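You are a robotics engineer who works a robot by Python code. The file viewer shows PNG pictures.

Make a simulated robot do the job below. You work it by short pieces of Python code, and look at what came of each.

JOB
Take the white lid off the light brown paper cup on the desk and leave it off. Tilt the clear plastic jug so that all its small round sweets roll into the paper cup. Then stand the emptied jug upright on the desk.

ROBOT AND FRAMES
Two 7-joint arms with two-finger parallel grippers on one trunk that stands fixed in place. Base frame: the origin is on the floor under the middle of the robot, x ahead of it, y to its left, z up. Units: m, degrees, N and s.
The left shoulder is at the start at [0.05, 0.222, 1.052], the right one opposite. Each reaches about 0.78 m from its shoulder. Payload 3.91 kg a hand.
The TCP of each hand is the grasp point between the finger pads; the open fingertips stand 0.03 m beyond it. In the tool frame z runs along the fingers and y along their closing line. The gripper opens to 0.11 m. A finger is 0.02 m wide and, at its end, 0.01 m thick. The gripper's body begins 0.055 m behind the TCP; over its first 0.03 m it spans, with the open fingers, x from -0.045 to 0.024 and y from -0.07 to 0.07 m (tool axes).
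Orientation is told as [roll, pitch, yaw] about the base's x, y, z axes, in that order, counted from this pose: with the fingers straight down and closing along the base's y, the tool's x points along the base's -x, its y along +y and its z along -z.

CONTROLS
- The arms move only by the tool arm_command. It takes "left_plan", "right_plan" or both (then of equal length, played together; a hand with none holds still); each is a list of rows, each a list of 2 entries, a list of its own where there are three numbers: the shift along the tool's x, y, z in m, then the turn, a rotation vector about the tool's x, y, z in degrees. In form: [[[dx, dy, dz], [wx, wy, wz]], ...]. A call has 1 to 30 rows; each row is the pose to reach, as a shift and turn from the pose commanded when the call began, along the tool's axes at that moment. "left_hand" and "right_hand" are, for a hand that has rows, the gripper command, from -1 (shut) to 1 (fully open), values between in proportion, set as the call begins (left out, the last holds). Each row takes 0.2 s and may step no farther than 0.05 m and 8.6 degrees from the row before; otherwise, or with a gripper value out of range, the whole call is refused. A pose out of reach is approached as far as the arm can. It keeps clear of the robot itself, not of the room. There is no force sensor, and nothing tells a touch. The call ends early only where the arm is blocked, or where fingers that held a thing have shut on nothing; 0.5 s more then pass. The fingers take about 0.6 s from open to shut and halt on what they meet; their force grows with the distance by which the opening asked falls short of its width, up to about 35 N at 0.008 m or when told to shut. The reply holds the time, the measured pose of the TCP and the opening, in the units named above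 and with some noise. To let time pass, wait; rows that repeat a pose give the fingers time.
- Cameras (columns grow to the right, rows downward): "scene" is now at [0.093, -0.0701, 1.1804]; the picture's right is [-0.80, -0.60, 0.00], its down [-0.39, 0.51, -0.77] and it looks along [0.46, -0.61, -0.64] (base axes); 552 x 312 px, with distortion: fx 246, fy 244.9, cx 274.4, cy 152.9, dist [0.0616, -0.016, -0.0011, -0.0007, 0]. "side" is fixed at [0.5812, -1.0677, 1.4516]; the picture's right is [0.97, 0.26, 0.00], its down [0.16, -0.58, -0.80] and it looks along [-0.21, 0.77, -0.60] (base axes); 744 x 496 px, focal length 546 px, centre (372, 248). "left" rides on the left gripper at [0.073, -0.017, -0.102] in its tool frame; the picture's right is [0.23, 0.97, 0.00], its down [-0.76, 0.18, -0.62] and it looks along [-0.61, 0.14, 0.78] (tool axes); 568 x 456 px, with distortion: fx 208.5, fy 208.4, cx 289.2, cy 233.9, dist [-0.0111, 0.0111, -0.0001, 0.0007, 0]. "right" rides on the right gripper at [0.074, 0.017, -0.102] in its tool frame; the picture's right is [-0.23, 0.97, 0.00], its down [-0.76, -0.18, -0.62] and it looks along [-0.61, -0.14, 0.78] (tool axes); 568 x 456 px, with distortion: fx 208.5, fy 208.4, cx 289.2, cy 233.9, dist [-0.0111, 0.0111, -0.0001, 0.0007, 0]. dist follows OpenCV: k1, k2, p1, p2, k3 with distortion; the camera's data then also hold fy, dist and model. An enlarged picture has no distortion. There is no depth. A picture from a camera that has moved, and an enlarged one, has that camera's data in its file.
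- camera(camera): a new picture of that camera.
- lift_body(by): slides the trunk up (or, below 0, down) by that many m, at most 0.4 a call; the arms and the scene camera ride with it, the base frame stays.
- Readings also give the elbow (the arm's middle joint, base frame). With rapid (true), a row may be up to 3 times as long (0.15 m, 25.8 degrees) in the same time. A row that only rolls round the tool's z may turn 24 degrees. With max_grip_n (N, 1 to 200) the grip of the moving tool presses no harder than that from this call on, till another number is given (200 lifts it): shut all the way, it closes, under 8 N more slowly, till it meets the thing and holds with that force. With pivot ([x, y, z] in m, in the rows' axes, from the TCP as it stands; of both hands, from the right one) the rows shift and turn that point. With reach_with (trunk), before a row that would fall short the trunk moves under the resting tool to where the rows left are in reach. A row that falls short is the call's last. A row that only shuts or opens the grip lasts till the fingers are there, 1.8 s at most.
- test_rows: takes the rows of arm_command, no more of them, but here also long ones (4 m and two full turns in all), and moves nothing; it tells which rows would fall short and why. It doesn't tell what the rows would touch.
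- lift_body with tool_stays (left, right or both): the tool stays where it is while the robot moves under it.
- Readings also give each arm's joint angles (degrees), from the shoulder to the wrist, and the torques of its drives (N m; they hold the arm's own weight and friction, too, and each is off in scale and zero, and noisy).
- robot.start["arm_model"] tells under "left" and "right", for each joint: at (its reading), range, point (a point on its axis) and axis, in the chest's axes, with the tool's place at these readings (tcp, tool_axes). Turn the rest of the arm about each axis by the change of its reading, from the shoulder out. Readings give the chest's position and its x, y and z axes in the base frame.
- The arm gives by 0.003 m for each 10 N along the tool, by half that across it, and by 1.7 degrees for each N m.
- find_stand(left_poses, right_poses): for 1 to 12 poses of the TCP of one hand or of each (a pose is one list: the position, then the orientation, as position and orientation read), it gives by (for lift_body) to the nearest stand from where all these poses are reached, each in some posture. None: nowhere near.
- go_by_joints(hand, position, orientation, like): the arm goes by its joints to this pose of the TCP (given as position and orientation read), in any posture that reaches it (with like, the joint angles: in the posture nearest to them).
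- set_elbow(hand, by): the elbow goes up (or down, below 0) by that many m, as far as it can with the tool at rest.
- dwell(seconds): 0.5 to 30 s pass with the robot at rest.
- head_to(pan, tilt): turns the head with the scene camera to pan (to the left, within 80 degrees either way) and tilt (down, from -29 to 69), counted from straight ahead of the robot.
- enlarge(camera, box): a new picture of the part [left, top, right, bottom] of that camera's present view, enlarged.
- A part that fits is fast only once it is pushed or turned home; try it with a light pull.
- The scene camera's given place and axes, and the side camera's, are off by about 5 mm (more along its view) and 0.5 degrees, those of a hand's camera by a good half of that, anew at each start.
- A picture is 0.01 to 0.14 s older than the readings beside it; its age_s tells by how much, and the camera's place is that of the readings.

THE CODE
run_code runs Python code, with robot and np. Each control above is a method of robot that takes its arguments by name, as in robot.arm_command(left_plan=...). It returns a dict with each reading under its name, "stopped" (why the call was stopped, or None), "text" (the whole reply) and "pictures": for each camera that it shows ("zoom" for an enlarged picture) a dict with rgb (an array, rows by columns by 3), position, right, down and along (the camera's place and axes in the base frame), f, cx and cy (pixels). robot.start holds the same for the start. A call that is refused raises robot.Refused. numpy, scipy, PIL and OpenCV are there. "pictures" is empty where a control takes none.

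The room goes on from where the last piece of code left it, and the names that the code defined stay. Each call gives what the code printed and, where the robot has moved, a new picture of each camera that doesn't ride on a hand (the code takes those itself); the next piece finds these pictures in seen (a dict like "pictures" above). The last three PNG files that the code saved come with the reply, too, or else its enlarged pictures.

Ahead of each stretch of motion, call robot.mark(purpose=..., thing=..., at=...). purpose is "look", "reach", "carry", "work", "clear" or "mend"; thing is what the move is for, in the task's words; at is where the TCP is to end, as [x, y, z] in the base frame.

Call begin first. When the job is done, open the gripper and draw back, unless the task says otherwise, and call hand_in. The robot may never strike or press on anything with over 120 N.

Request:
begin()

```text
The code runs in /workdir/runs/start0.
time: 0.0
left_position: [0.3962, -0.0757, 1.1302]
left_orientation: [-0.1, -0.1, 0.0]
left_grip_width: 0.11
left_joint angles: [117.2, -6.9, -71.9, 59.0, -72.4, 115.2, -105.7]
left_joint torques: [11.79, 4.65, 5.34, -3.05, -0.04, 0.06, -0.07]
left_elbow: [0.3062, 0.1654, 1.193]
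right_position: [0.2706, -0.2987, 1.2012]
right_orientation: [0.1, 0.0, 0.0]
right_grip_width: 0.1099
right_joint angles: [2.0, 130.3, 41.0, 98.9, -37.4, 114.8, -143.7]
right_joint torques: [5.5, 7.51, 1.71, -5.13, 0.04, 0.02, -0.01]
right_elbow: [0.059, -0.442, 1.2543]
trunk travel left (down, up): [-0.294, 0.188]
chest position: [-0.0, -0.0, 1.0531]
chest axes: [[1.0, 0.0, 0.0], [0.0, 1.0, 0.0], [0.0, 0.0, 1.0]]
head pan, tilt: [-52.9, 39.7]
at 0 s; pictures: scene, side
```

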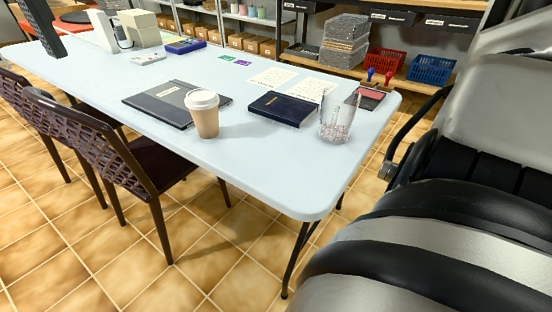

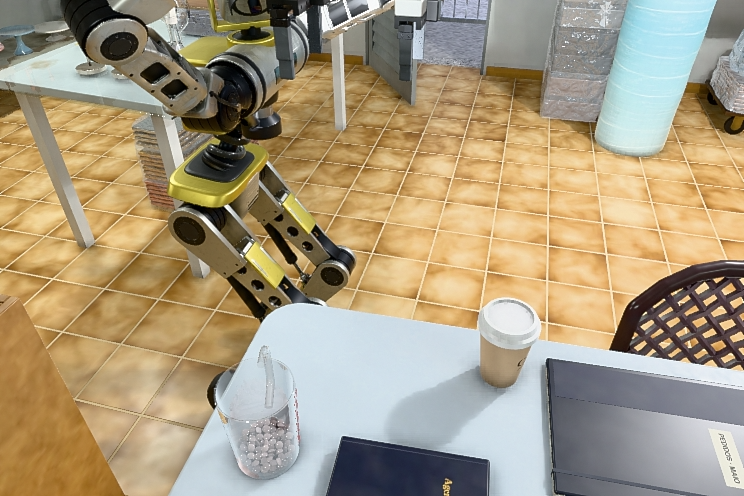

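```python
import json
print(robot.start.keys())
print(robot.start['arm_model'])
for k,p in robot.start['pictures'].items():
    print(k,{a:b for a,b in p.items() if a!='rgb'})
from PIL import Image
Z={}
def zoom(cam,box,name):
    r=robot.enlarge(camera=cam,box=box)
    p=r['pictures']['zoom']; Z[name]=p
    Image.fromarray(p['rgb']).save(name+'.png')
    print(name,p['rgb'].shape,{a:b for a,b in p.items() if a!='rgb'})
    return p
zoom('side',[440,280,580,400],'s_cup')
zoom('side',[180,330,340,490],'s_jug')
zoom('scene',[300,70,390,155],'c_jug')
```

```text
dict_keys(['stopped', 'text', 'time', 'left_position', 'left_orientation', 'left_grip_width', 'left_joint angles', 'left_joint torques', 'left_elbow', 'right_position', 'right_orientation', 'right_grip_width', 'right_joint angles', 'right_joint torques', 'right_elbow', 'trunk travel left (down, up)', 'chest position', 'chest axes', 'head pan, tilt', 'pictures', 'arm_model'])
{'left': {'at': [117.22, -6.95, -71.92, 59.02, -72.44, 115.16, -105.72], 'range': [[-66.0, 170.0], [-23.0, 147.0], [-147.0, 147.0], [2.0, 144.0], [-164.0, 164.0], [-115.0, 115.0], [-172.0, 172.0]], 'point': [[0.05, 0.1578, 0.0], [0.05, 0.2222, 0.0], [0.1288, 0.2114, 0.0405], [0.3078, 0.1674, 0.1396], [0.348, 0.0947, 0.1843], [0.396, -0.0759, 0.2676], [0.3961, -0.0759, 0.2126]], 'axis': [[0.0, -1.0, 0.0], [-0.4575, 0.0, 0.8892], [-0.8827, 0.1209, -0.4541], [0.4015, -0.3081, -0.8625], [-0.2449, 0.8713, -0.4253], [0.9625, 0.2712, 0.0013], [-0.0013, -0.0002, 1.0]], 'slides': [False, False, False, False, False, False, False], 'tcp': [0.3962, -0.0759, 0.0776], 'tool_axes': [[-1.0, -0.0004, -0.0013], [-0.0004, 1.0, 0.0002], [0.0013, 0.0002, -1.0]]}, 'right': {'at': [2.05, 130.33, 40.96, 98.94, -37.43, 114.77, -143.67], 'range': [[-66.0, 170.0], [-23.0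, 147.0], [-147.0, 147.0], [2.0, 144.0], [-164.0, 164.0], [-115.0, 115.0], [-172.0, 172.0]], 'point': [[0.05, -0.1578, 0.0], [0.05, -0.2222, 0.0], [0.0479, -0.2903, 0.0577], [0.0579, -0.4406, 0.203], [0.1271, -0.4048, 0.2561], [0.2704, -0.2996, 0.3382], [0.2704, -0.2995, 0.2832]], 'axis': [[0.0, -1.0, 0.0], [-0.9994, 0.0, -0.0357], [-0.0231, -0.7623, 0.6468], [-0.6756, 0.4888, 0.5519], [0.7315, 0.5376, 0.4194], [-0.5922, 0.8058, 0.0002], [0.0002, 0.0005, -1.0]], 'slides': [False, False, False, False, False, False, False], 'tcp': [0.2704, -0.2995, 0.1482], 'tool_axes': [[-1.0, 0.0002, -0.0002], [0.0002, 1.0, 0.0005], [0.0002, 0.0005, -1.0]]}}
scene {'position': array([ 0.093 , -0.0701,  1.1804]), 'right': array([-0.7973, -0.6035,  0.    ]), 'down': array([-0.3858,  0.5097, -0.769 ]), 'along': array([ 0.4641, -0.6132, -0.6392]), 'f': 246.0, 'cx': 274.4, 'cy': 152.9, 'fy': 244.9, 'dist': array([ 0.0616, -0.016 , -0.0011, -0.0007,  0.    ]), 'model': 'radial', 'age_s': 0.107}
right {'position': array([ 0.1981, -0.2816,  1.3039]), 'right': array([0.2275, 0.9738, 0.0014]), 'down': array([ 0.7616, -0.1788,  0.6229]), 'along': array([ 0.6069, -0.1407, -0.7823]), 'f': 208.5, 'cx': 289.2, 'cy': 233.9, 'fy': 208.4, 'dist': array([-0.0111,  0.0111, -0.0001,  0.0007,  0.    ]), 'model': 'radial', 'age_s': 0.128}
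left {'position': array([ 0.3218, -0.0941,  1.2306]), 'right': array([-2.280e-01,  9.737e-01,  7.000e-04]), 'down': array([0.7604, 0.1775, 0.6247]), 'along': array([ 0.6082,  0.1429, -0.7808]), 'f': 208.5, 'cx': 289.2, 'cy': 233.9, 'fy': 208.4, 'dist': array([-0.0111,  0.0111, -0.0001,  0.0007,  0.    ]), 'model': 'radial', 'age_s': 0.12}
side {'position': array([ 0.5812, -1.0677,  1.4516]), 'right': array([0.966 , 0.2585, 0.    ]), 'down': array([ 0.1556, -0.5815, -0.7985]), 'along': array([-0.2064,  0.7713, -0.602 ]), 'f': 546.2, 'cx': 372.0, 'cy': 248.0, 'age_s': 0.112}
s_cup (496, 744, 3) {'position': array([ 0.5812, -1.0677,  1.4516]), 'right': array([0.966 , 0.2585, 0.    ]), 'down': array([ 0.1556, -0.5815, -0.7985]), 'along': array([-0.2064,  0.7713, -0.602 ]), 'f': 2257.7, 'cx': -198.4, 'cy': -132.3, 'age_s': 0.112}
s_jug (496, 744, 3) {'position': array([ 0.5812, -1.0677,  1.4516]), 'right': array([0.966 , 0.2585, 0.    ]), 'down': array([ 0.1556, -0.5815, -0.7985]), 'along': array([-0.2064,  0.7713, -0.602 ]), 'f': 1693.3, 'cx': 719.2, 'cy': -254.2, 'age_s': 0.112}
c_jug (315, 552, 3) {'position': array([ 0.093 , -0.0701,  1.1804]), 'right': array([-0.7973, -0.6035,  0.    ]), 'down': array([-0.3858,  0.5097, -0.769 ]), 'along': array([ 0.4641, -0.6132, -0.6392]), 'f': 912.6, 'cx': 16.8, 'cy': 306.4, 'age_s': 0.107}
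at 0 s; pictures: s_cup.png, s_jug.png, c_jug.png
```

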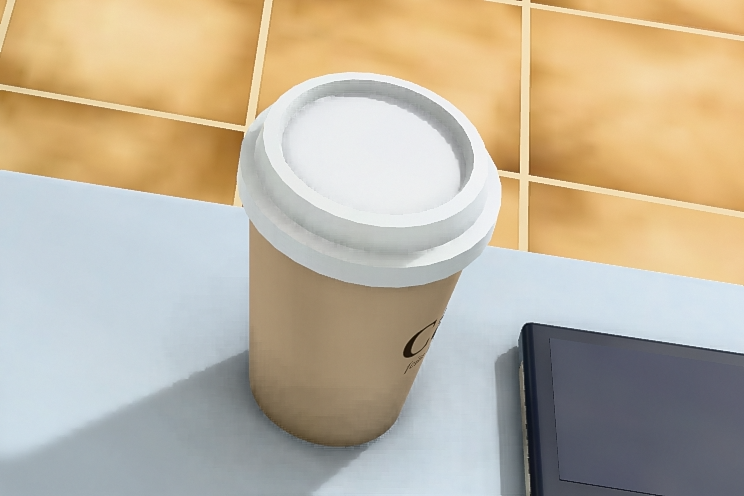

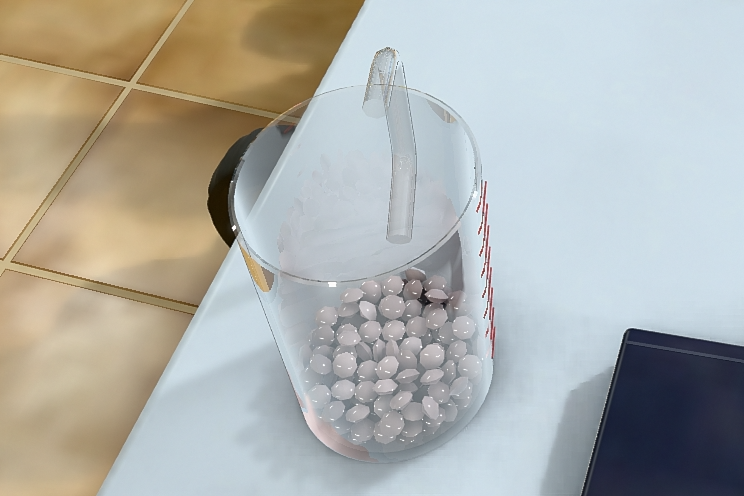

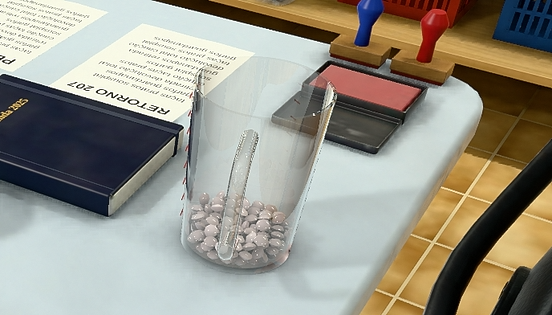

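```python
zoom('scene',[165,75,245,150],'c_cup')
for c in ['left','right']:
    p=robot.camera(camera=c)['pictures'][c]; Z[c+'0']=p
    Image.fromarray(p['rgb']).save(c+'0.png')
```

```text
c_cup (315, 552, 3) {'position': array([ 0.093 , -0.0701,  1.1804]), 'right': array([-0.7973, -0.6035,  0.    ]), 'down': array([-0.3858,  0.5097, -0.769 ]), 'along': array([ 0.4641, -0.6132, -0.6392]), 'f': 1034.1, 'cx': 564.4, 'cy': 326.2, 'age_s': 0.107}
at 0 s; pictures: c_cup.png, left0.png, right0.png
```

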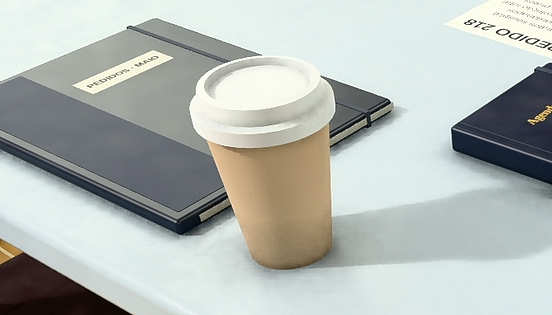

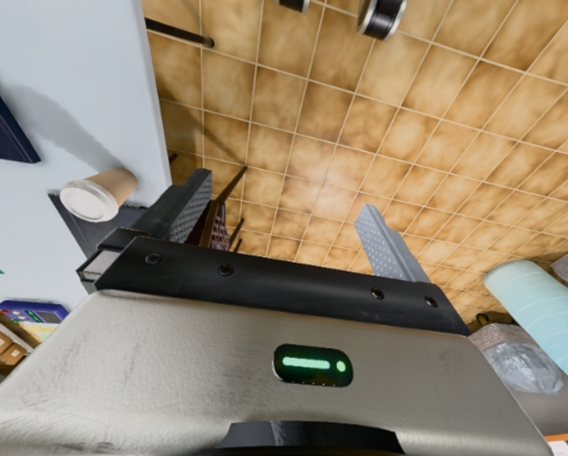

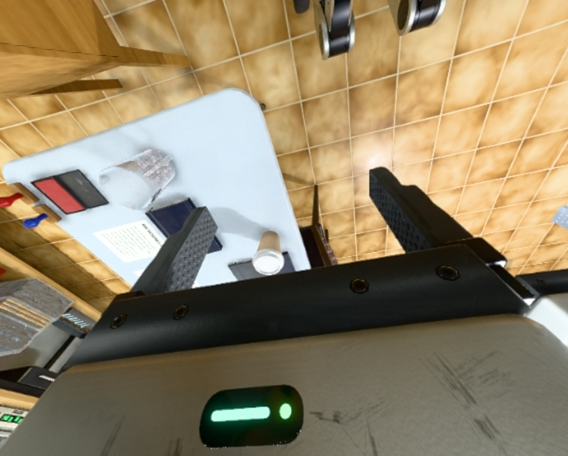

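```python
zoom('left',[45,150,150,235],'l_cup')
zoom('right',[230,220,310,285],'r_cup')
zoom('right',[85,135,190,220],'r_jug')
```

```text
l_cup (453, 568, 3) {'position': array([ 0.3218, -0.0941,  1.2306]), 'right': array([-2.280e-01,  9.737e-01,  7.000e-04]), 'down': array([0.7604, 0.1775, 0.6247]), 'along': array([ 0.6082,  0.1429, -0.7808]), 'f': 1107.0, 'cx': 1301.1, 'cy': 446.9, 'age_s': 0.12}
r_cup (453, 568, 3) {'position': array([ 0.1981, -0.2816,  1.3039]), 'right': array([0.2275, 0.9738, 0.0014]), 'down': array([ 0.7616, -0.1788,  0.6229]), 'along': array([ 0.6069, -0.1407, -0.7823]), 'f': 1451.3, 'cx': 417.9, 'cy': 96.7, 'age_s': 0.128}
r_jug (453, 568, 3) {'position': array([ 0.1981, -0.2816,  1.3039]), 'right': array([0.2275, 0.9738, 0.0014]), 'down': array([ 0.7616, -0.1788,  0.6229]), 'along': array([ 0.6069, -0.1407, -0.7823]), 'f': 1107.0, 'cx': 1091.4, 'cy': 526.9, 'age_s': 0.128}
at 0 s; pictures: l_cup.png, r_cup.png, r_jug.png
```

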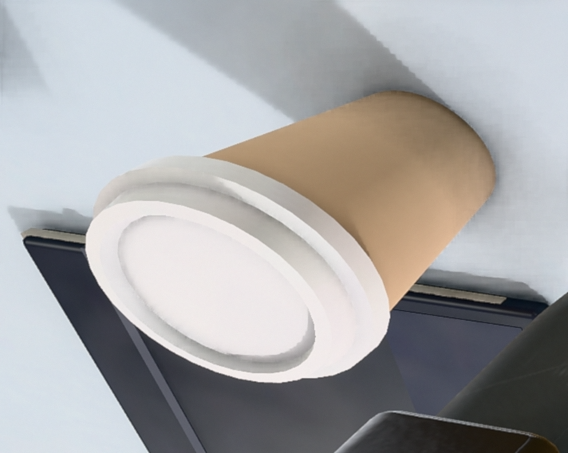

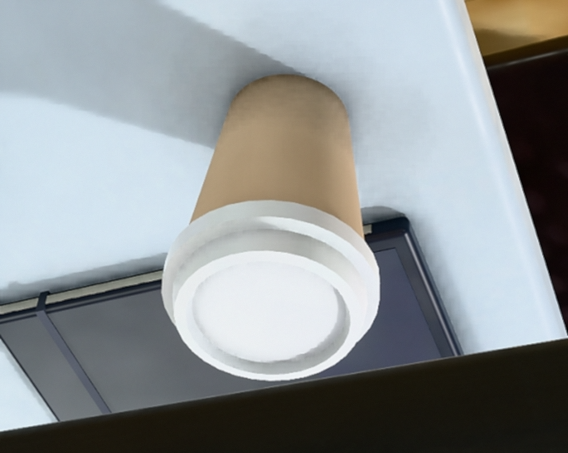

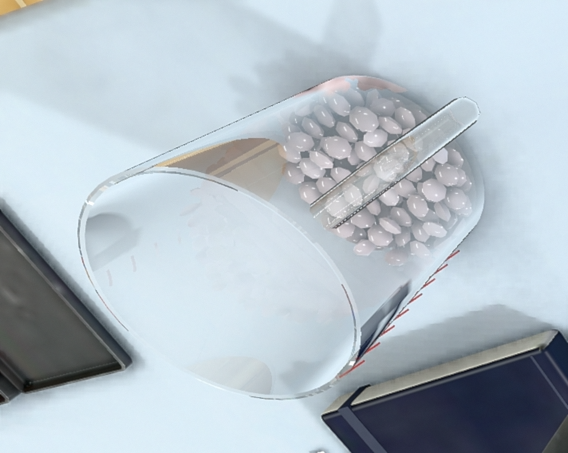

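```python
import cv2
from scipy.optimize import least_squares
from scipy.spatial.transform import Rotation as Rot
Z['scene0']=robot.start['pictures']['scene']; Z['side0']=robot.start['pictures']['side']
def ray(p,u,v):
    fy=p.get('fy',p['f'])
    if 'dist' in p and p['dist'] is not None:
        K=np.array([[p['f'],0,p['cx']],[0,fy,p['cy']],[0,0,1.]])
        x,y=cv2.undistortPoints(np.array([[[u,v]]],float),K,np.array(p['dist']))[0,0]
    else: x,y=(u-p['cx'])/p['f'],(v-p['cy'])/fy
    d=p['right']*x+p['down']*y+p['along']; return np.array(p['position']),d/np.linalg.norm(d)
def proj(p,P):
    P=np.atleast_2d(P)-p['position']
    C=np.stack([P@p['right'],P@p['down'],P@p['along']],1)
    fy=p.get('fy',p['f'])
    K=np.array([[p['f'],0,p['cx']],[0,fy,p['cy']],[0,0,1.]])
    d=np.array(p['dist']) if 'dist' in p and p['dist'] is not None else np.zeros(5)
    return cv2.projectPoints(C,np.zeros(3),np.zeros(3),K,d)[0][:,0]
def tri(obs):
    A=np.zeros((3,3));b=np.zeros(3);rs=[]
    for n,u,v in obs:
        o,d=ray(Z[n],u,v);M=np.eye(3)-np.outer(d,d);A+=M;b+=M@o;rs.append((o,M))
    P=np.linalg.solve(A,b)
    return P,[round(float(np.linalg.norm(M@(P-o))),4) for o,M in rs]
def onz(n,u,v,z):
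    o,d=ray(Z[n],u,v);return o+d*(z-o[2])/d[2]
np.set_printoptions(precision=4,suppress=True)
print('lid top',tri([('s_cup',374,149),('c_cup',261,83),('l_cup',208,291),('r_cup',267,315)]))
print('folder corner',tri([('s_cup',524,324),('c_cup',180,222),('r_cup',406,219)]))
print('book corner',tri([('s_jug',626,330),('c_jug',109,194)]))
print('book corner2',tri([('side0',490,459),('c_cup',452,128)]))
print('jug rim ctr',tri([('s_jug',356,184),('r_jug',219,284),('c_jug',265,91)]))
```

```text
lid top (array([ 0.626 , -0.4444,  0.8746]), [0.0045, 0.0034, 0.0054, 0.0059])
folder corner (array([ 0.7001, -0.4027,  0.7575]), [0.0043, 0.0031, 0.0017])
book corner (array([ 0.4209, -0.6321,  0.7654]), [0.0008, 0.0008])
book corner2 (array([ 0.6255, -0.6156,  0.7647]), [0.0034, 0.0034])
jug rim ctr (array([ 0.3178, -0.6716,  0.881 ]), [0.0024, 0.007, 0.0065])
at 0 s; pictures: none, as the robot has not moved
```

```python
zoom('side',[210,338,330,420],'s_h')
zoom('scene',[305,90,370,146],'c_h')
zoom('right',[120,138,190,194],'r_h')
```

```text
s_h (496, 744, 3) {'position': array([ 0.5812, -1.0677,  1.4516]), 'right': array([0.966 , 0.2585, 0.    ]), 'down': array([ 0.1556, -0.5815, -0.7985]), 'along': array([-0.2064,  0.7713, -0.602 ]), 'f': 3304.0, 'cx': 989.0, 'cy': -544.4, 'age_s': 0.112}
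c_h (315, 552, 3) {'position': array([ 0.093 , -0.0701,  1.1804]), 'right': array([-0.7973, -0.6035,  0.    ]), 'down': array([-0.3858,  0.5097, -0.769 ]), 'along': array([ 0.4641, -0.6132, -0.6392]), 'f': 1381.3, 'cx': -75.8, 'cy': 352.8, 'age_s': 0.107}
r_h (453, 568, 3) {'position': array([ 0.1981, -0.2816,  1.3039]), 'right': array([0.2275, 0.9738, 0.0014]), 'down': array([ 0.7616, -0.1788,  0.6229]), 'along': array([ 0.6069, -0.1407, -0.7823]), 'f': 1680.7, 'cx': 1369.6, 'cy': 775.5, 'age_s': 0.128}
at 0 s; pictures: s_h.png, c_h.png, r_h.png
```

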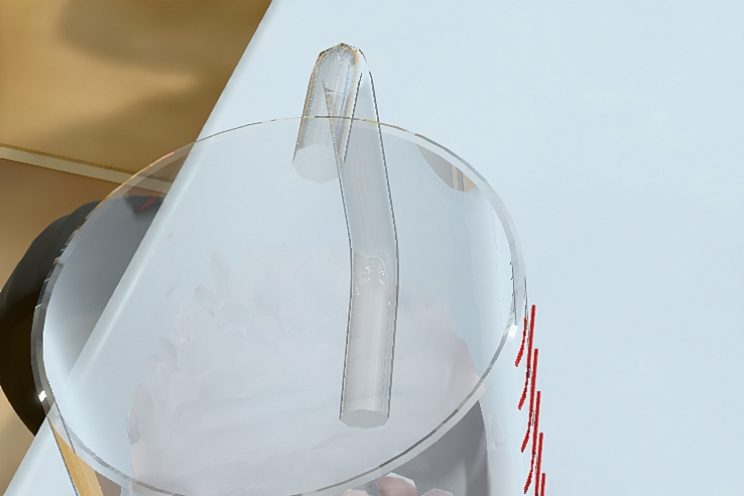

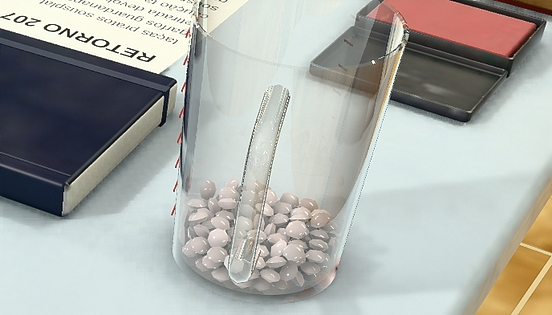

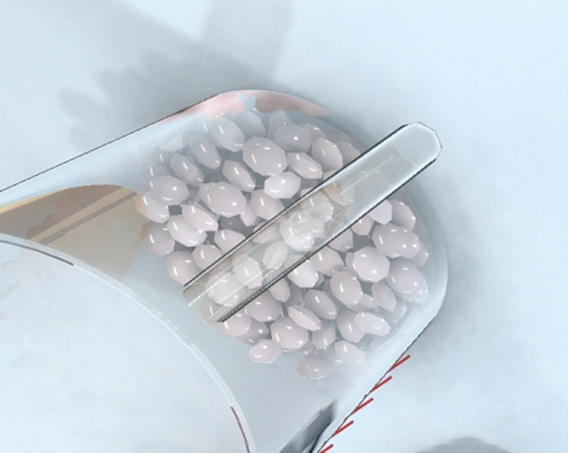

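```python
camof=lambda n:{'s':'side','c':'scene','l':'left','r':'right'}[n[0]] if n[1]=='_' else n[:-1]
CAMS=['side','scene','left','right']
def corr(p,d):
    q=dict(p);R=Rot.from_rotvec(d[3:]).as_matrix()
    q['position']=p['position']+d[:3]
    for k in['right','down','along']:q[k]=R@p[k]
    return q
def circ(c,r,n=360):
    a=np.linspace(0,2*np.pi,n,endpoint=False);return np.array(c)+r*np.stack([np.cos(a),np.sin(a),0*a],1)
def cres(p,c,r,pts):
    uv=proj(p,circ(c,r));out=[]
    for q in pts:
        i=np.argmin(np.linalg.norm(uv-q,axis=1));t=uv[(i+1)%360]-uv[i-1];t/=np.linalg.norm(t)
        e=np.array(q)-uv[i];out.append(t[0]*e[1]-t[1]*e[0])
    return np.array(out)
CO={'lidtop':{'s_cup':[(264,132),(280,97),(310,78),(350,72),(400,79),(440,96),(473,127),(486,165),(475,198),(440,220),(395,227),(350,220),(310,202),(277,170)],
 'l_cup':[(86,240),(95,213),(130,200),(180,206),(230,226),(280,262),(318,305),(331,345),(315,374),(275,383),(220,373),(165,348),(115,308),(92,272)],
 'r_cup':[(173,305),(190,272),(230,254),(275,251),(320,264),(352,292),(360,325),(340,360),(305,376),(265,381),(220,371),(187,345)],
 'c_cup':[(204,87),(222,66),(260,56),(300,60),(320,76),(310,95),(280,106),(245,110),(215,103)]},
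'skirtlo':{'s_cup':[(240,195),(255,230),(290,259),(340,281),(390,288),(435,282),(470,265),(492,238)],
 'l_cup':[(130,171),(170,157),(205,157),(260,173),(320,208),(362,252),(385,295)],
 'r_cup':[(172,245),(195,219),(235,203),(275,200),(320,210),(360,235),(376,263)],
 'c_cup':[(192,128),(210,142),(250,149),(290,143),(320,128),(333,112)]},
'cupbot':{'s_cup':[(252,398),(270,424),(305,442),(340,447),(375,440),(396,421)],
 'l_cup':[(375,94),(400,91),(440,102),(475,130),(494,165)],
 'r_cup':[(236,97),(255,80),(285,74),(320,83),(344,105)],
 'c_cup':[(252,257),(265,266),(285,269),(310,264),(328,251)]},
'jugrim':{'s_jug':[(229,200),(245,152),(290,109),(340,88),(400,87),(450,110),(478,150),(478,195),(445,243),(400,273),(335,287),(280,275),(243,245)],
 'r_jug':[(78,235),(87,198),(115,177),(160,170),(220,183),(280,216),(330,265),(357,320),(355,362),(325,390),(280,399),(220,388),(160,360),(110,315),(86,272)],
 'c_h':[(196,22),(215,43),(260,61),(300,67),(345,66),(380,58),(405,42)]},
'jugbot':{'s_jug':[(305,425),(330,451),(370,463),(415,458),(455,437),(482,408),(492,380)],
 'r_h':[(225,93),(260,89),(320,106),(430,215),(449,265),(443,305)],
 'c_h':[(176,262),(200,283),(245,298),(290,298),(320,290),(335,277)]}}
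PO={'fold':[('s_cup',524,324),('c_cup',180,222),('r_cup',406,219)],
'fold2':[('l_cup',23,238),('c_cup',393,101)],
'book':[('s_jug',626,330),('c_h',65,183)],
'book3':[('c_h',178,81),('r_jug',322,414)],
'book2':[('side0',490,459.5),('c_cup',452,128)],
'h_ua':[('s_h',317,163),('c_h',277,93),('r_h',203,303)],
'h_lb':[('s_h',375,262),('c_h',239,272),('r_h',418,146)],
'h_ub':[('s_h',342,68),('c_h',262,137),('r_h',300,228)],
'h_la':[('s_h',365,415),('c_h',250,228)]}
PN=list(PO)
def unpack(x):
    D={c:x[6*i:6*i+6] for i,c in enumerate(CAMS)}
    cx,cy,z0,zs,zt,rb,rs,rt,jx,jy,jz,jr,jb=x[24:37]
    C={'lidtop':((cx,cy,zt),rt),'skirtlo':((cx,cy,zs),rs),'cupbot':((cx,cy,z0),rb),'jugrim':((jx,jy,jz),jr),'jugbot':((jx,jy,z0),jb)}
    return D,C,dict(zip(PN,x[37:].reshape(-1,3)))
def res(x):
    D,C,P=unpack(x);r=[]
    for c in CAMS:
        s=1 if c in('side','scene') else .55
        r+=list(D[c][:3]/(.004*s))+list(D[c][3:]/(np.radians(.4)*s))
    for k,o in CO.items():
        for n,pts in o.items(): r+=list(cres(corr(Z[n],D[camof(n)]),*C[k],pts)/2)
    for k,o in PO.items():
        for n,u,v in o: r+=list((proj(corr(Z[n],D[camof(n)]),P[k])[0]-(u,v))/(8 if k in('h_ub','h_la') and n!='s_h' else 1 if n=='side0' else 3))
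    return np.array(r)
x0=np.r_[np.zeros(24),.626,-.444,.74,.853,.875,.03,.047,.04,.318,-.672,.881,.052,.045,np.concatenate([tri(PO[k])[0] for k in PN])]
s=least_squares(res,x0,loss='soft_l1',x_scale=.01,diff_step=None)
D,C,P=unpack(s.x);print(s.cost,len(s.fun));print(D);print(C);print(P)
sd=np.sqrt(np.diag(np.linalg.inv(s.jac.T@s.jac)));print(sd[24:37])
def over(n,circs,pts=[],D=D):
    p=corr(Z[n],D[camof(n)]);im=np.ascontiguousarray(Z[n]['rgb']).copy()
    for c,r in circs:
        for u,v in proj(p,circ(c,r,90)):
            if abs(u)<5e3 and abs(v)<5e3: cv2.circle(im,(int(round(u)),int(round(v))),1,(255,0,0),-1)
    for q in pts:
        u,v=proj(p,q)[0]
        if abs(u)<5e3 and abs(v)<5e3: cv2.circle(im,(int(u),int(v)),3,(0,160,0),-1)
    return im
def tile(ims,name):
    h=max(i.shape[0] for i in ims)
    Image.fromarray(np.hstack([np.pad(i,((0,h-i.shape[0]),(0,0),(0,0))) for i in ims])).save(name)
tile([over(n,C.values(),P.values()) for n in['s_cup','l_cup']],'o1.png')
tile([over(n,C.values(),P.values()) for n in['s_jug','r_jug']],'o2.png')
tile([over(n,C.values(),P.values()) for n in['c_cup','c_jug']],'o3.png')
```

```text
30.870054055013078 220
{'side': array([-0.    , -0.0005, -0.0027, -0.0033,  0.0007,  0.0014]), 'scene': array([-0.0045,  0.0013,  0.0046, -0.0036, -0.0013,  0.0011]), 'left': array([ 0.0001,  0.0001,  0.0032, -0.0074, -0.0019,  0.0003]), 'right': array([ 0.0008, -0.0003, -0.0056,  0.0015,  0.001 , -0.0013])}
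{'lidtop': ((np.float64(0.6271828585868765), np.float64(-0.4468456043636164), np.float64(0.876013567453973)), np.float64(0.03956658160348701)), 'skirtlo': ((np.float64(0.6271828585868765), np.float64(-0.4468456043636164), np.float64(0.8528590438279722)), np.float64(0.04651465333550223)), 'cupbot': ((np.float64(0.6271828585868765), np.float64(-0.4468456043636164), np.float64(0.7454033377092805)), np.float64(0.03003776316868378)), 'jugrim': ((np.float64(0.3189197382927001), np.float64(-0.6738955003203723), np.float64(0.88370415277739)), np.float64(0.05127418559538852)), 'jugbot': ((np.float64(0.3189197382927001), np.float64(-0.6738955003203723), np.float64(0.7454033377092805)), np.float64(0.04546824374564212))}
{'fold': array([ 0.7003, -0.4046,  0.7561]), 'fold2': array([ 0.7144, -0.6431,  0.7548]), 'book': array([ 0.4209, -0.639 ,  0.7673]), 'book3': array([ 0.4304, -0.783 ,  0.7659]), 'book2': array([ 0.6263, -0.6212,  0.7671]), 'h_ua': array([ 0.3033, -0.625 ,  0.8683]), 'h_lb': array([ 0.2937, -0.5921,  0.7915]), 'h_ub': array([ 0.2937, -0.592 ,  0.8621]), 'h_la': array([ 0.308 , -0.6324,  0.7875])}
[0.0026 0.002  0.0052 0.0046 0.0046 0.0006 0.0005 0.0002 0.002  0.0025
 0.0045 0.0003 0.0005]
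at 0 s; pictures: o1.png, o2.png, o3.png
```

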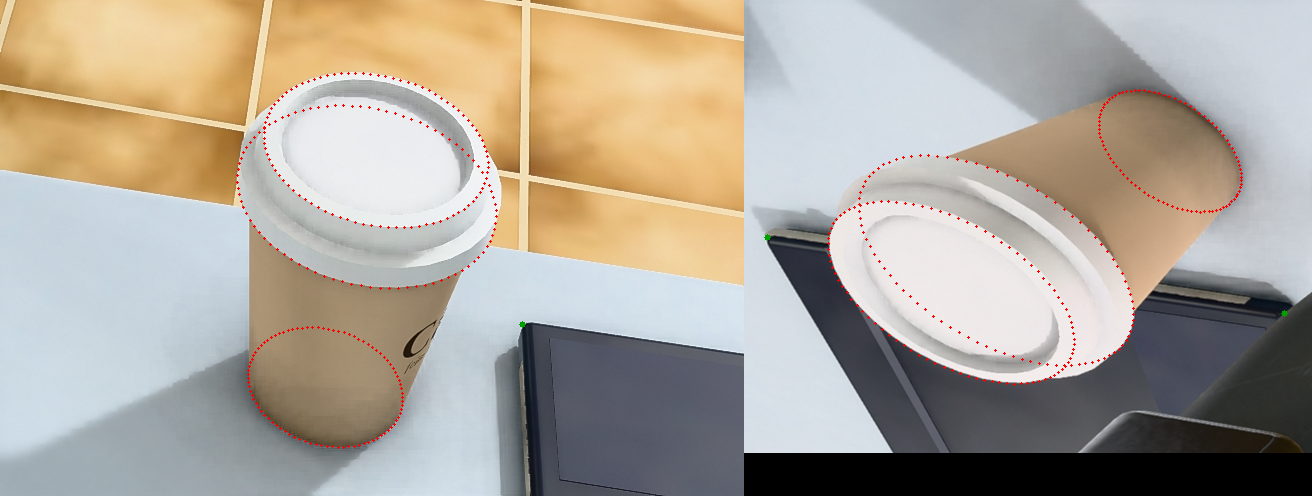

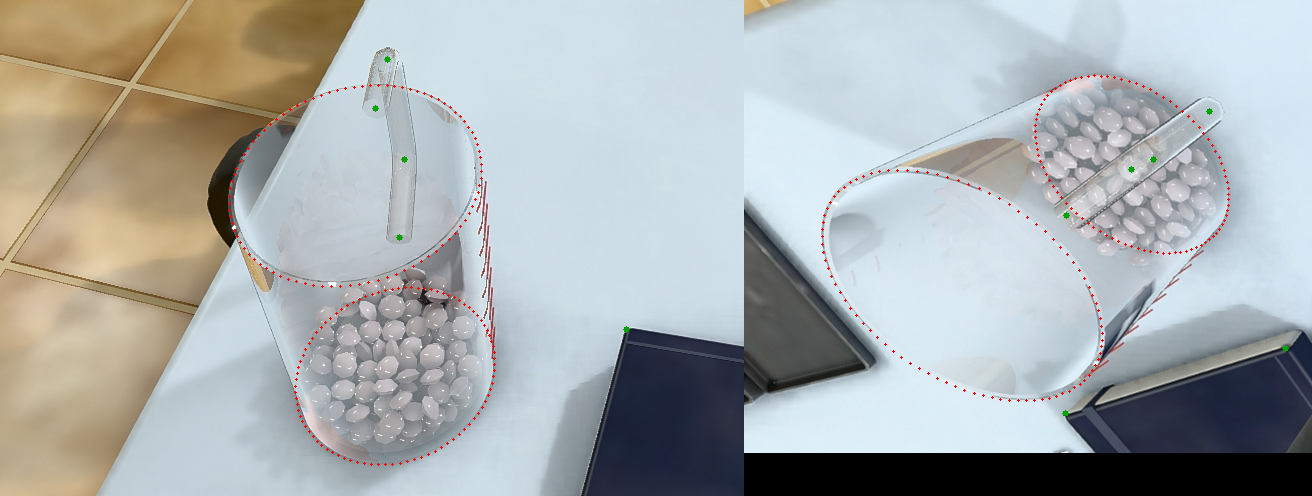

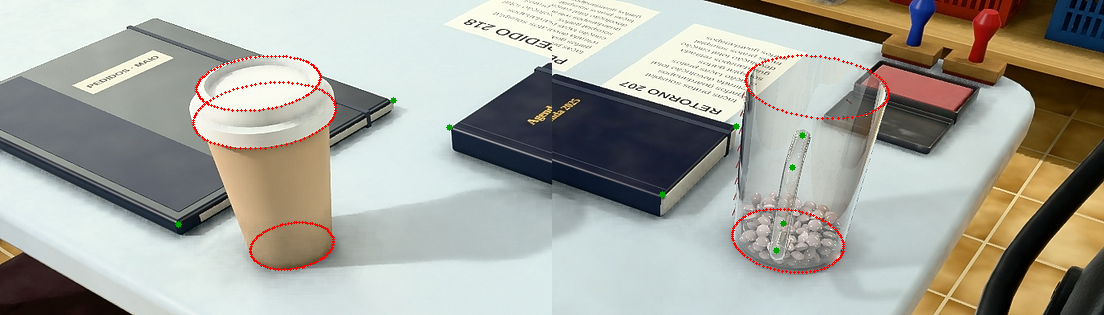

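```python
def onzc(n,u,v,z,D_=None):
    o,d=ray(corr(Z[n],(D_ or D)[camof(n)]),u,v);return o+d*(z-o[2])/d[2]
for uv in[(170,495),(262,322),(300,304),(470,329),(740,373)]: print(uv,onzc('side0',*uv,.743))
AM=robot.start['arm_model']
def fk(h,q,cz=1.0531,full=False):
    m=AM[h];R=np.eye(3);t=np.zeros(3);pts=[]
    for i in range(7):
        a=np.array(m['axis'][i]);a/=np.linalg.norm(a);p=np.array(m['point'][i])
        pts.append(R@p+t+[0,0,cz])
        Ri=Rot.from_rotvec(a*np.radians(q[i]-m['at'][i])).as_matrix()
        t=R@(p-Ri@p)+t;R=R@Ri
    pos=R@np.array(m['tcp'])+t+[0,0,cz];Rt=R@np.array(m['tool_axes']).T
    return (pos,Rt,np.array(pts)) if full else (pos,Rt)
R0=np.diag([-1.,1,-1])
def o2R(o):return Rot.from_euler('xyz',o,degrees=True).as_matrix()@R0
def R2o(R):return Rot.from_matrix(R@R0.T).as_euler('xyz',degrees=True)
def head(az,tilt,roll=0):
    # fingers point toward azimuth az, tilt = angle from straight down
    return o2R([0,-tilt,az])@Rot.from_euler('z',roll,degrees=True).as_matrix()
def ik(h,p,R,q0,cz=1.0531,w=2e-5):
    rg=np.array(AM[h]['range']);q0=np.clip(q0,rg[:,0]+.01,rg[:,1]-.01)
    def f(q):
        a,b=fk(h,q,cz);return np.r_[a-p,.2*Rot.from_matrix(b@R.T).as_rotvec(),w*(q-q0)]
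    s=least_squares(f,q0,bounds=(rg[:,0],rg[:,1]),max_nfev=60)
    return s.x,np.linalg.norm(s.fun[:6])
qR=np.array(robot.start['right_joint angles']);qL=np.array(robot.start['left_joint angles'])
print(fk('right',qR),head(0,90))
for az in(-20,-40):
  for t in(15,30,45,60,90):
    q,e=ik('right',np.array([.627,-.447,.875]),head(az,t),qR);print(az,t,q.round(),round(e,4),fk('right',q,full=True)[2][3])
for t in(30,45,60,75,90):
    q,e=ik('right',np.array([.294,-.592,.85]),head(-73,t),qR);print('jug',t,q.round(),round(e,4),fk('right',q,full=True)[2][3])
```

```text
(170, 495) [ 0.2191 -0.7688  0.743 ]
(262, 322) [ 0.2032 -0.4361  0.743 ]
(300, 304) [ 0.2526 -0.3735  0.743 ]
(470, 329) [ 0.5699 -0.3562  0.743 ]
(740, 373) [ 1.0098 -0.3419  0.743 ]
(array([ 0.2704, -0.2995,  1.2013]), array([[-1.    , -0.0006, -0.0005],
       [-0.0006,  1.    ,  0.0016],
       [ 0.0005,  0.0016, -1.    ]])) [[-0.  0.  1.]
 [ 0.  1.  0.]
 [-1.  0. -0.]]
-20 15 [ -66.  147.   23.   48.  -40.   54. -166.] 0.0142 [ 0.2894 -0.3779  1.1394]
-20 30 [ -64.  140.   30.   61.  -66.   40. -148.] 0.0 [ 0.2676 -0.4063  1.1409]
-20 45 [ -63.  131.   35.   76. -108.   31. -115.] 0.0 [ 0.2412 -0.4378  1.1302]
-20 60 [ -66.  128.   36.   84. -152.   33.  -77.] 0.0001 [ 0.2306 -0.4512  1.1156]
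-20 90 [  21.   26.    7.   82. -164.   18. -172.] 0.0288 [ 0.1657 -0.3551  0.8124]
-40 15 [ -66.  147.   26.   49.  -49.   55. -140.] 0.0187 [ 0.2897 -0.3771  1.14  ]
-40 30 [ -64.  147.   26.   59.  -70.   45. -122.] 0.0 [ 0.2861 -0.3791  1.1461]
-40 45 [ -64.  141.   32.   73. -109.   44.  -92.] 0.0 [ 0.2705 -0.4031  1.1405]
-40 60 [ -66.  140.   30.   80. -138.   50.  -66.] 0.0 [ 0.2715 -0.4053  1.1329]
-40 90 [ -66.  147.   16.   87. -164.   67.  -33.] 0.0324 [ 0.2885 -0.3798  1.1381]
jug 30 [  11.  120.  -45.  113. -109.   49.  -80.] 0.0 [ 0.0376 -0.4869  1.19  ]
jug 45 [  11.  117.  -47.  121. -136.   60.  -59.] 0.0001 [ 0.0397 -0.4945  1.1743]
jug 60 [  -1.  114.  -43.  124. -155.   73.  -43.] 0.0001 [ 0.0659 -0.4998  1.161 ]
jug 75 [ -30.  117.  -27.  124. -164.   88.  -25.] 0.0001 [ 0.1303 -0.4906  1.1555]
jug 90 [ -55.  123.  -14.  118. -164.  103.  -12.] 0.0 [ 0.1905 -0.4746  1.1273]
at 0 s; pictures: none, as the robot has not moved
```

```python
seed=np.array([30,40,0,90,0,0,0.])
for az in(-22,):
  for t in(25,30,35,40,50,60):
    q,e=ik('right',np.array([.615,-.442,.877]),head(az,t,180),seed);print(az,t,q.round(),round(e,4),fk('right',q,full=True)[2][3])
q,e=ik('right',np.array([.45,-.445,.77]),head(-35,40,180),seed);print('liddown',q.round(),round(e,4),fk('right',q,full=True)[2][3])
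for t in(70,80,90):
    q,e=ik('right',np.array([.294,-.592,.858]),head(-73,t,180),seed);print('jug',t,q.round(),round(e,4),fk('right',q,full=True)[2][3])
    q,e=ik('right',np.array([.274,-.525,.858]),head(-73,t,180),q);print(' pre',t,q.round(),round(e,4),fk('right',q,full=True)[2][3])
for r in(0,60,120,140):
    q,e=ik('right',np.array([.55,-.41,.92]),head(-45,85,180-r),q);print('pour',r,q.round(),round(e,4),fk('right',q,full=True)[2][3],head(-45,85,180-r)[:,0])
def rel(p0,Ra,p,R):
    return [list(map(float,Ra.T@(p-p0))),list(map(float,Rot.from_matrix(Ra.T@R).as_rotvec(degrees=True)))]
p0=np.array(robot.start['right_position']);Ra=o2R(robot.start['right_orientation'])
Rg=head(-22,38,180);pre=np.array([.615,-.442,.877])-.09*Rg[:,2]
rows=[]
for u in np.linspace(0,1,29)[1:]:
    R=Rot.from_rotvec(np.radians(38*u)*np.array([np.sin(np.radians(-22)),-np.cos(np.radians(-22)),0])).as_matrix()@o2R([0,0,-202*u])
    rows.append(rel(p0,Ra,p0+(pre-p0)*u,R))
print(R-Rg)
print(robot.test_rows(right_plan=rows)['text'])
```

```text
-22 25 [  76.   49.  -64.   61. -118.   77.   31.] 0.0 [ 0.2552 -0.4347  1.0115]
-22 30 [  71.   51.  -59.   67. -124.   75.   34.] 0.0 [ 0.2438 -0.4421  0.9978]
-22 35 [  66.   52.  -54.   72. -130.   72.   36.] 0.0 [ 0.2331 -0.4473  0.9841]
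-22 40 [  60.   53.  -48.   76. -136.   70.   39.] 0.0 [ 0.2231 -0.4505  0.9701]
-22 50 [  54.   55.  -46.   83.   35.  -62. -134.] 0.0 [ 0.2036 -0.4593  0.9572]
-22 60 [  51.   59.  -50.   88.   23.  -54. -122.] 0.0 [ 0.1879 -0.4684  0.9564]
liddown [-51. 135.  -1. 111.  29. -38. -43.] 0.0 [ 0.226  -0.433   1.1697]
jug 70 [ -2. 109. -43. 125.  15. -85. -41.] 0.0 [ 0.0678 -0.5081  1.1363]
 pre 70 [  -3.  103.  -40.  137.   13. -102.  -42.] 0.0 [ 0.0684 -0.515   1.1072]
jug 80 [ -4. 102. -42. 123.   3. -96. -42.] 0.0 [ 0.0683 -0.5163  1.0994]
 pre 80 [  -5.   95.  -41.  134.   -2. -112.  -46.] 0.0 [ 0.066  -0.5199  1.063 ]
jug 90 [  -7.   95.  -41.  119.   -9. -105.  -45.] 0.0 [ 0.0664 -0.5199  1.0622]
 pre 90 [  99.   92. -147.  131.  -16. -115.  -51.] 0.0102 [ 0.0538 -0.52    1.0366]
pour 0 [ 101.   54. -128.  105.    6.  -91.  -60.] 0.0 [ 0.2371 -0.4532  1.0778] [ 0.0616 -0.0616  0.9962]
pour 60 [ 113.   46. -146.  105.   14.  -89. -109.] 0.0 [ 0.2555 -0.4267  1.1232] [0.6432 0.5816 0.4981]
pour 120 [ 114.   45. -147.  105.   15.  -89. -168.] 0.0 [ 0.2566 -0.4246  1.1258] [ 0.5816  0.6432 -0.4981]
pour 140 [ 109.   40. -147.  102.   15.  -95. -172.] 0.0481 [ 0.2771 -0.4064  1.1123] [ 0.4073  0.5017 -0.7631]
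[[-0. -0.  0.]
 [-0.  0.  0.]
 [-0. -0.  0.]]
right hand would fall short: row 25, 26, 27, 28 (row 25: joint 1, 7 at its end (1 is at the shoulder); short by 0.008 m and 175.0 degrees; another posture of the arm reaches the last pose; with reach_with the robot looks for a place from which the rows are in reach)
at 0 s; pictures: scene, side
```

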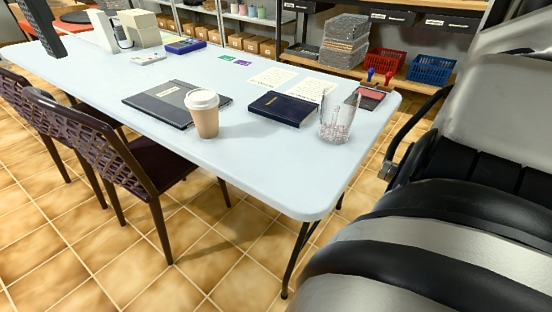

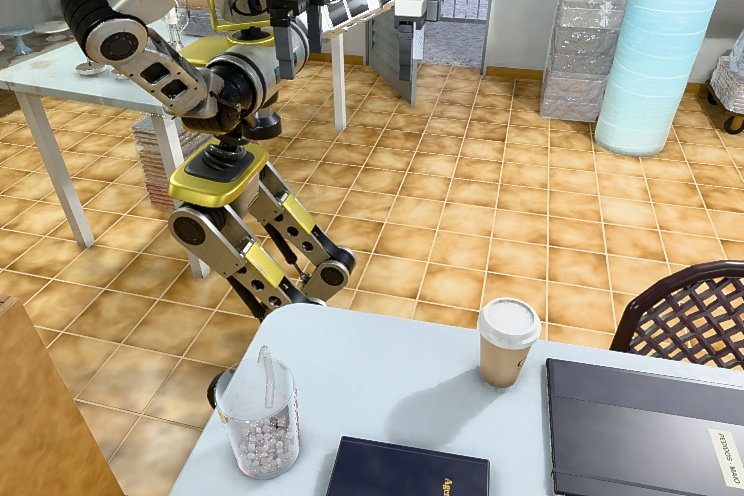

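```python
print(fk('right',[0,0,0,90,0,0,0],full=True))
def ikE(h,p,R,q0,cz=1.0531,qn=None,W=np.array([1,1,1,0,.5,1,.2])):
    rg=np.array(AM[h]['range']);q=np.clip(np.array(q0,float),rg[:,0]+.01,rg[:,1]-.01)
    qn=q.copy() if qn is None else np.array(qn,float)
    for w in(1e-3,1e-4,1e-5):
        def f(q):
            a,b=fk(h,q,cz);return np.r_[a-p,.2*Rot.from_matrix(b@R.T).as_rotvec(),w*W*(q-qn)]
        s=least_squares(f,q,bounds=(rg[:,0],rg[:,1]),max_nfev=40);q=s.x
    return q,np.linalg.norm(s.fun[:6])
seq=[('pre',[.565,-.422,.948],head(-22,38,180)),('lid',[.615,-.442,.877],head(-22,38,180)),('down',[.45,-.445,.77],head(-35,38,180)),
('jpre',[.274,-.525,.858],head(-73,82,180)),('jug',[.294,-.592,.858],head(-73,82,180))]+[('pour%d'%r,[.55,-.41,.92],head(-45,85,180-r)) for r in(0,60,120,140)]
for qn in([20,30,0,90,0,-30,0],[20,30,0,90,-90,30,0],[20,30,0,90,90,-30,0]):
    q=np.array(qn,float)
    for n,p,R in seq:
        q,e=ikE('right',np.array(p),R,q,qn=.5*q+.5*np.array(qn));print(n,q.round(),round(e,4),fk('right',q,full=True)[2][3])
    print()
```

```text
(array([ 0.548 , -0.2222,  0.7354]), array([[-0.    , -0.    ,  1.    ],
       [-0.0002,  1.    ,  0.    ],
       [-1.    , -0.0002, -0.    ]]), array([[ 0.05  , -0.1578,  1.0531],
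       [ 0.05  , -0.2222,  1.0531],
       [ 0.05  , -0.2221,  0.9638],
       [ 0.07  , -0.2221,  0.7555],
       [ 0.1622, -0.2222,  0.7355],
       [ 0.358 , -0.2221,  0.7355],
       [ 0.413 , -0.2221,  0.7355]]))
pre [  49.   41.  -12.   91.   29.  -98. -154.] 0.0 [ 0.2342 -0.4133  0.917 ]
lid [  48.   34.  -10.   75.   22.  -83. -161.] 0.0 [ 0.2473 -0.3856  0.9003]
down [   3.   45.    1.  110.   20.  -82. -133.] 0.0 [ 0.081  -0.4339  0.8453]
jpre [ -26.   19.   22.  133.  -47.  -76. -115.] 0.0 [-0.0542 -0.3253  0.7933]
jug [ -18.   19.   32.  123.  -40.  -64. -122.] 0.0 [-0.0183 -0.3291  0.7831]
pour0 [  20.   10.    2.  105.  -46.  -59. -137.] 0.0 [ 0.1703 -0.2753  0.7854]
pour60 [  26.   39.  -24.  105.  -32.  -78. -172.] 0.0 [ 0.1718 -0.4025  0.8491]
pour120 [ 111.   48. -142.  105.   12.  -90. -172.] 0.0 [ 0.2506 -0.4351  1.1116]
pour140 [ 109.   40. -147.  102.   15.  -95. -172.] 0.0481 [ 0.2771 -0.4064  1.1123]

pre [  50.   46.  -18.   91. -146.   95.   30.] 0.0 [ 0.2258 -0.4307  0.9323]
lid [  49.   38.  -17.   75. -153.   82.   23.] 0.0 [ 0.2415 -0.4022  0.9121]
down [   4.   54.   -6.  111. -156.   78.   56.] 0.0 [ 0.0811 -0.4626  0.8792]
jpre [ -47.  117.  -11.  133. -164.  111.  160.] 0.0 [ 0.1592 -0.4898  1.127 ]
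jug [ -41.  121.  -22.  123. -164.   95.  162.] 0.0 [ 0.1609 -0.4801  1.1539]
pour0 [ -60.  145.   20.  105. -157.   85.  142.] 0.0 [ 0.2732 -0.3879  1.1611]
pour60 [ -61.  142.   23.  105. -159.   86.   80.] 0.0 [ 0.2694 -0.3976  1.1535]
pour120 [ -61.  142.   23.  105. -160.   87.   19.] 0.0 [ 0.2686 -0.3994  1.152 ]
pour140 [ -61.  142.   24.  105. -160.   87.   -1.] 0.0 [ 0.2683 -0.4002  1.1512]

pre [ 53.   4.  25.  91. 164. 103. -13.] 0.0 [ 0.2984 -0.2535  0.8909]
lid [ 53.   5.  30.  75. 164.  85. -12.] 0.0 [ 0.2965 -0.2562  0.8886]
down [ 23.  -9.  40. 110. 164.  84. -12.] 0.0 [ 0.1799 -0.1902  0.7865]
jpre [ -6. -15.  41. 133. 133.  45.  33.] 0.0 [ 0.037  -0.1572  0.7623]
jug [  2.  -4.  48. 123. 142.  44.  28.] 0.0 [ 0.0728 -0.2141  0.7558]
pour0 [ 25. -13.  21. 105. 130.  41.  22.] 0.0 [ 0.1903 -0.1634  0.7965]
pour60 [ 24. -11.  20. 105. 130.  42. -37.] 0.0 [ 0.1883 -0.1712  0.7938]
pour120 [ 24. -10.  19. 105. 130.  43. -95.] 0.0 [ 0.1869 -0.1771  0.7919]
pour140 [  24.   -9.   18.  105.  130.   44. -115.] 0.0 [ 0.1864 -0.1792  0.7913]
at 0 s; pictures: none, as the robot has not moved
```

```python
seq=[('pre',[.565,-.422,.948],head(-22,38,0)),('lid',[.615,-.442,.877],head(-22,38,0)),('down',[.47,-.445,.77],head(-30,38,0)),
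('jpre',[.274,-.525,.858],head(-73,80,0)),('jug',[.294,-.592,.858],head(-73,80,0))]+[('pour%d'%r,[.55,-.41,.92],head(-45,80,0-r)) for r in(0,60,120,140)]
qn=[20,30,0,90,0,-30,0];q=np.array(qn,float);QS={}
for n,p,R in seq:
    q,e=ikE('right',np.array(p),R,q,qn=.5*q+.5*np.array(qn));QS[n]=q;print(n,q.round(),round(e,4),fk('right',q,full=True)[2][3])
for u in np.linspace(0,1,11):
    p,R,pts=fk('right',qR+(QS['pre']-qR)*u,full=True);print(round(u,1),p,R[:,2],pts[3],pts[5])
zoom('side',[250,0,460,110],'s_hands')
```

```text
pre [ 48.  38.  -9.  91.  26. -99.  23.] 0.0 [ 0.2386 -0.4039  0.9104]
lid [ 47.  32.  -8.  75.  20. -84.  17.] 0.0 [ 0.2502 -0.3776  0.8958]
down [  7.  40.   3. 106.  19. -81.  36.] 0.0 [ 0.0961 -0.4134  0.8289]
jpre [-23.  14.  25. 134. -46. -73.  59.] 0.0 [-0.0441 -0.3023  0.7816]
jug [-14.  15.  35. 123. -38. -63.  52.] 0.0 [-0.0037 -0.311   0.7735]
pour0 [ 23.   6.   6. 106. -42. -62.  35.] 0.0 [ 0.182  -0.257   0.7879]
pour60 [ 22.  10.   3. 106. -41. -64. -22.] 0.0 [ 0.18   -0.2725  0.7894]
pour120 [ 22.  12.   1. 106. -40. -65. -80.] 0.0 [ 0.1788 -0.2833  0.7911]
pour140 [ 22.  13.   1. 106. -39. -66. -99.] 0.0 [ 0.1783 -0.2882  0.792 ]
0.0 [ 0.2704 -0.2995  1.2013] [-0.0005  0.0016 -1.    ] [ 0.0581 -0.4407  1.256 ] [ 0.2706 -0.2998  1.3913]
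0.1 [ 0.312  -0.2804  1.215 ] [ 0.2578  0.4482 -0.856 ] [ 0.0473 -0.471   1.2176] [ 0.2631 -0.3656  1.3777]
0.2 [ 0.3499 -0.282   1.2618] [ 0.4738  0.7427 -0.4732] [ 0.0434 -0.4945  1.1746] [ 0.2599 -0.4231  1.3517]
0.3 [ 0.3805 -0.3201  1.3187] [0.6171 0.7868 0.0144] [ 0.0472 -0.5106  1.1291] [ 0.2634 -0.4697  1.3159]
0.4 [ 0.4064 -0.3937  1.3568] [0.6927 0.5745 0.4361] [ 0.0587 -0.5188  1.0832] [ 0.2748 -0.5029  1.2739]
0.5 [ 0.4339 -0.484   1.3535] [0.7332 0.1948 0.6515] [ 0.0777 -0.5189  1.0393] [ 0.2947 -0.5211  1.2296]
0.6 [ 0.4687 -0.5622  1.3014] [ 0.7719 -0.2052  0.6018] [ 0.1032 -0.5107  0.9994] [ 0.3222 -0.5232  1.187 ]
0.7 [ 0.5099 -0.6007  1.2114] [ 0.8142 -0.4821  0.3235] [ 0.1339 -0.4946  0.9653] [ 0.3553 -0.5091  1.1499]
0.8 [ 0.5485 -0.5848  1.1066] [ 0.828  -0.5552 -0.0781] [ 0.1681 -0.471   0.9385] [ 0.3912 -0.4792  1.1214]
0.9 [ 0.5706 -0.5183  1.0125] [ 0.7597 -0.4386 -0.48  ] [ 0.2037 -0.4405  0.92  ] [ 0.4263 -0.4348  1.1037]
1.0 [ 0.565 -0.422  0.948] [ 0.5708 -0.2306 -0.788 ] [ 0.2386 -0.4039  0.9104] [ 0.4566 -0.3781  1.0977]
s_hands (496, 744, 3) {'position': array([ 0.5812, -1.0677,  1.4516]), 'right': array([0.966 , 0.2585, 0.    ]), 'down': array([ 0.1556, -0.5815, -0.7985]), 'along': array([-0.2064,  0.7713, -0.602 ]), 'f': 1935.2, 'cx': 432.2, 'cy': 878.6, 'age_s': 0.112}
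at 0 s; pictures: s_hands.png
```

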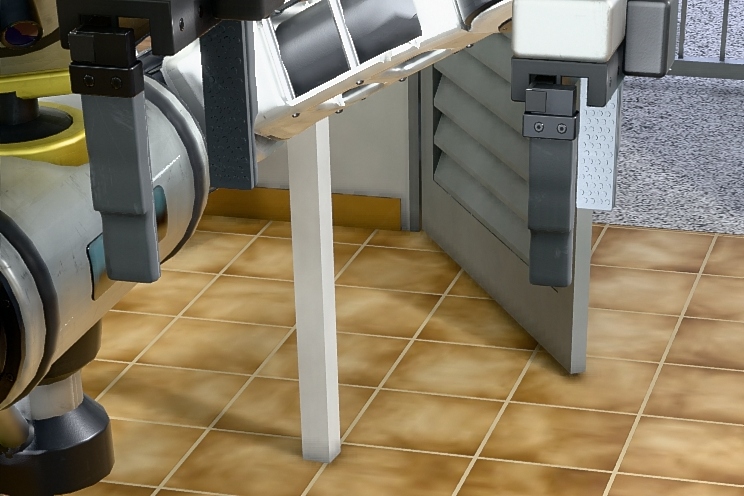

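```python
zoom('right',[150,195,250,275],'r_f1')
zoom('right',[345,155,445,235],'r_f2')
pR=np.array(robot.start['right_position']);RR=o2R(robot.start['right_orientation'])
pL=np.array(robot.start['left_position']);RL=o2R(robot.start['left_orientation'])
tips=[np.array([a,b,.03]) for a in(-.01,.01) for b in(-.065,-.055,.055,.065)]
D0={c:np.zeros(6) for c in CAMS}
tile([over(n,[],[pR+RR@t for t in tips],D0) for n in['r_f1','r_f2']],'o1.png')
tile([over('s_hands',[],[pR+RR@t for t in tips]+[pL+RL@t for t in tips],DD) for DD in(D0,D)],'o2.png')
```

```text
r_f1 (453, 568, 3) {'position': array([ 0.1981, -0.2816,  1.3039]), 'right': array([0.2275, 0.9738, 0.0014]), 'down': array([ 0.7616, -0.1788,  0.6229]), 'along': array([ 0.6069, -0.1407, -0.7823]), 'f': 1176.2, 'cx': 788.8, 'cy': 220.0, 'age_s': 0.128}
r_f2 (453, 568, 3) {'position': array([ 0.1981, -0.2816,  1.3039]), 'right': array([0.2275, 0.9738, 0.0014]), 'down': array([ 0.7616, -0.1788,  0.6229]), 'along': array([ 0.6069, -0.1407, -0.7823]), 'f': 1177.4, 'cx': -314.0, 'cy': 446.5, 'age_s': 0.128}
at 0 s; pictures: r_f2.png, o1.png, o2.png
```

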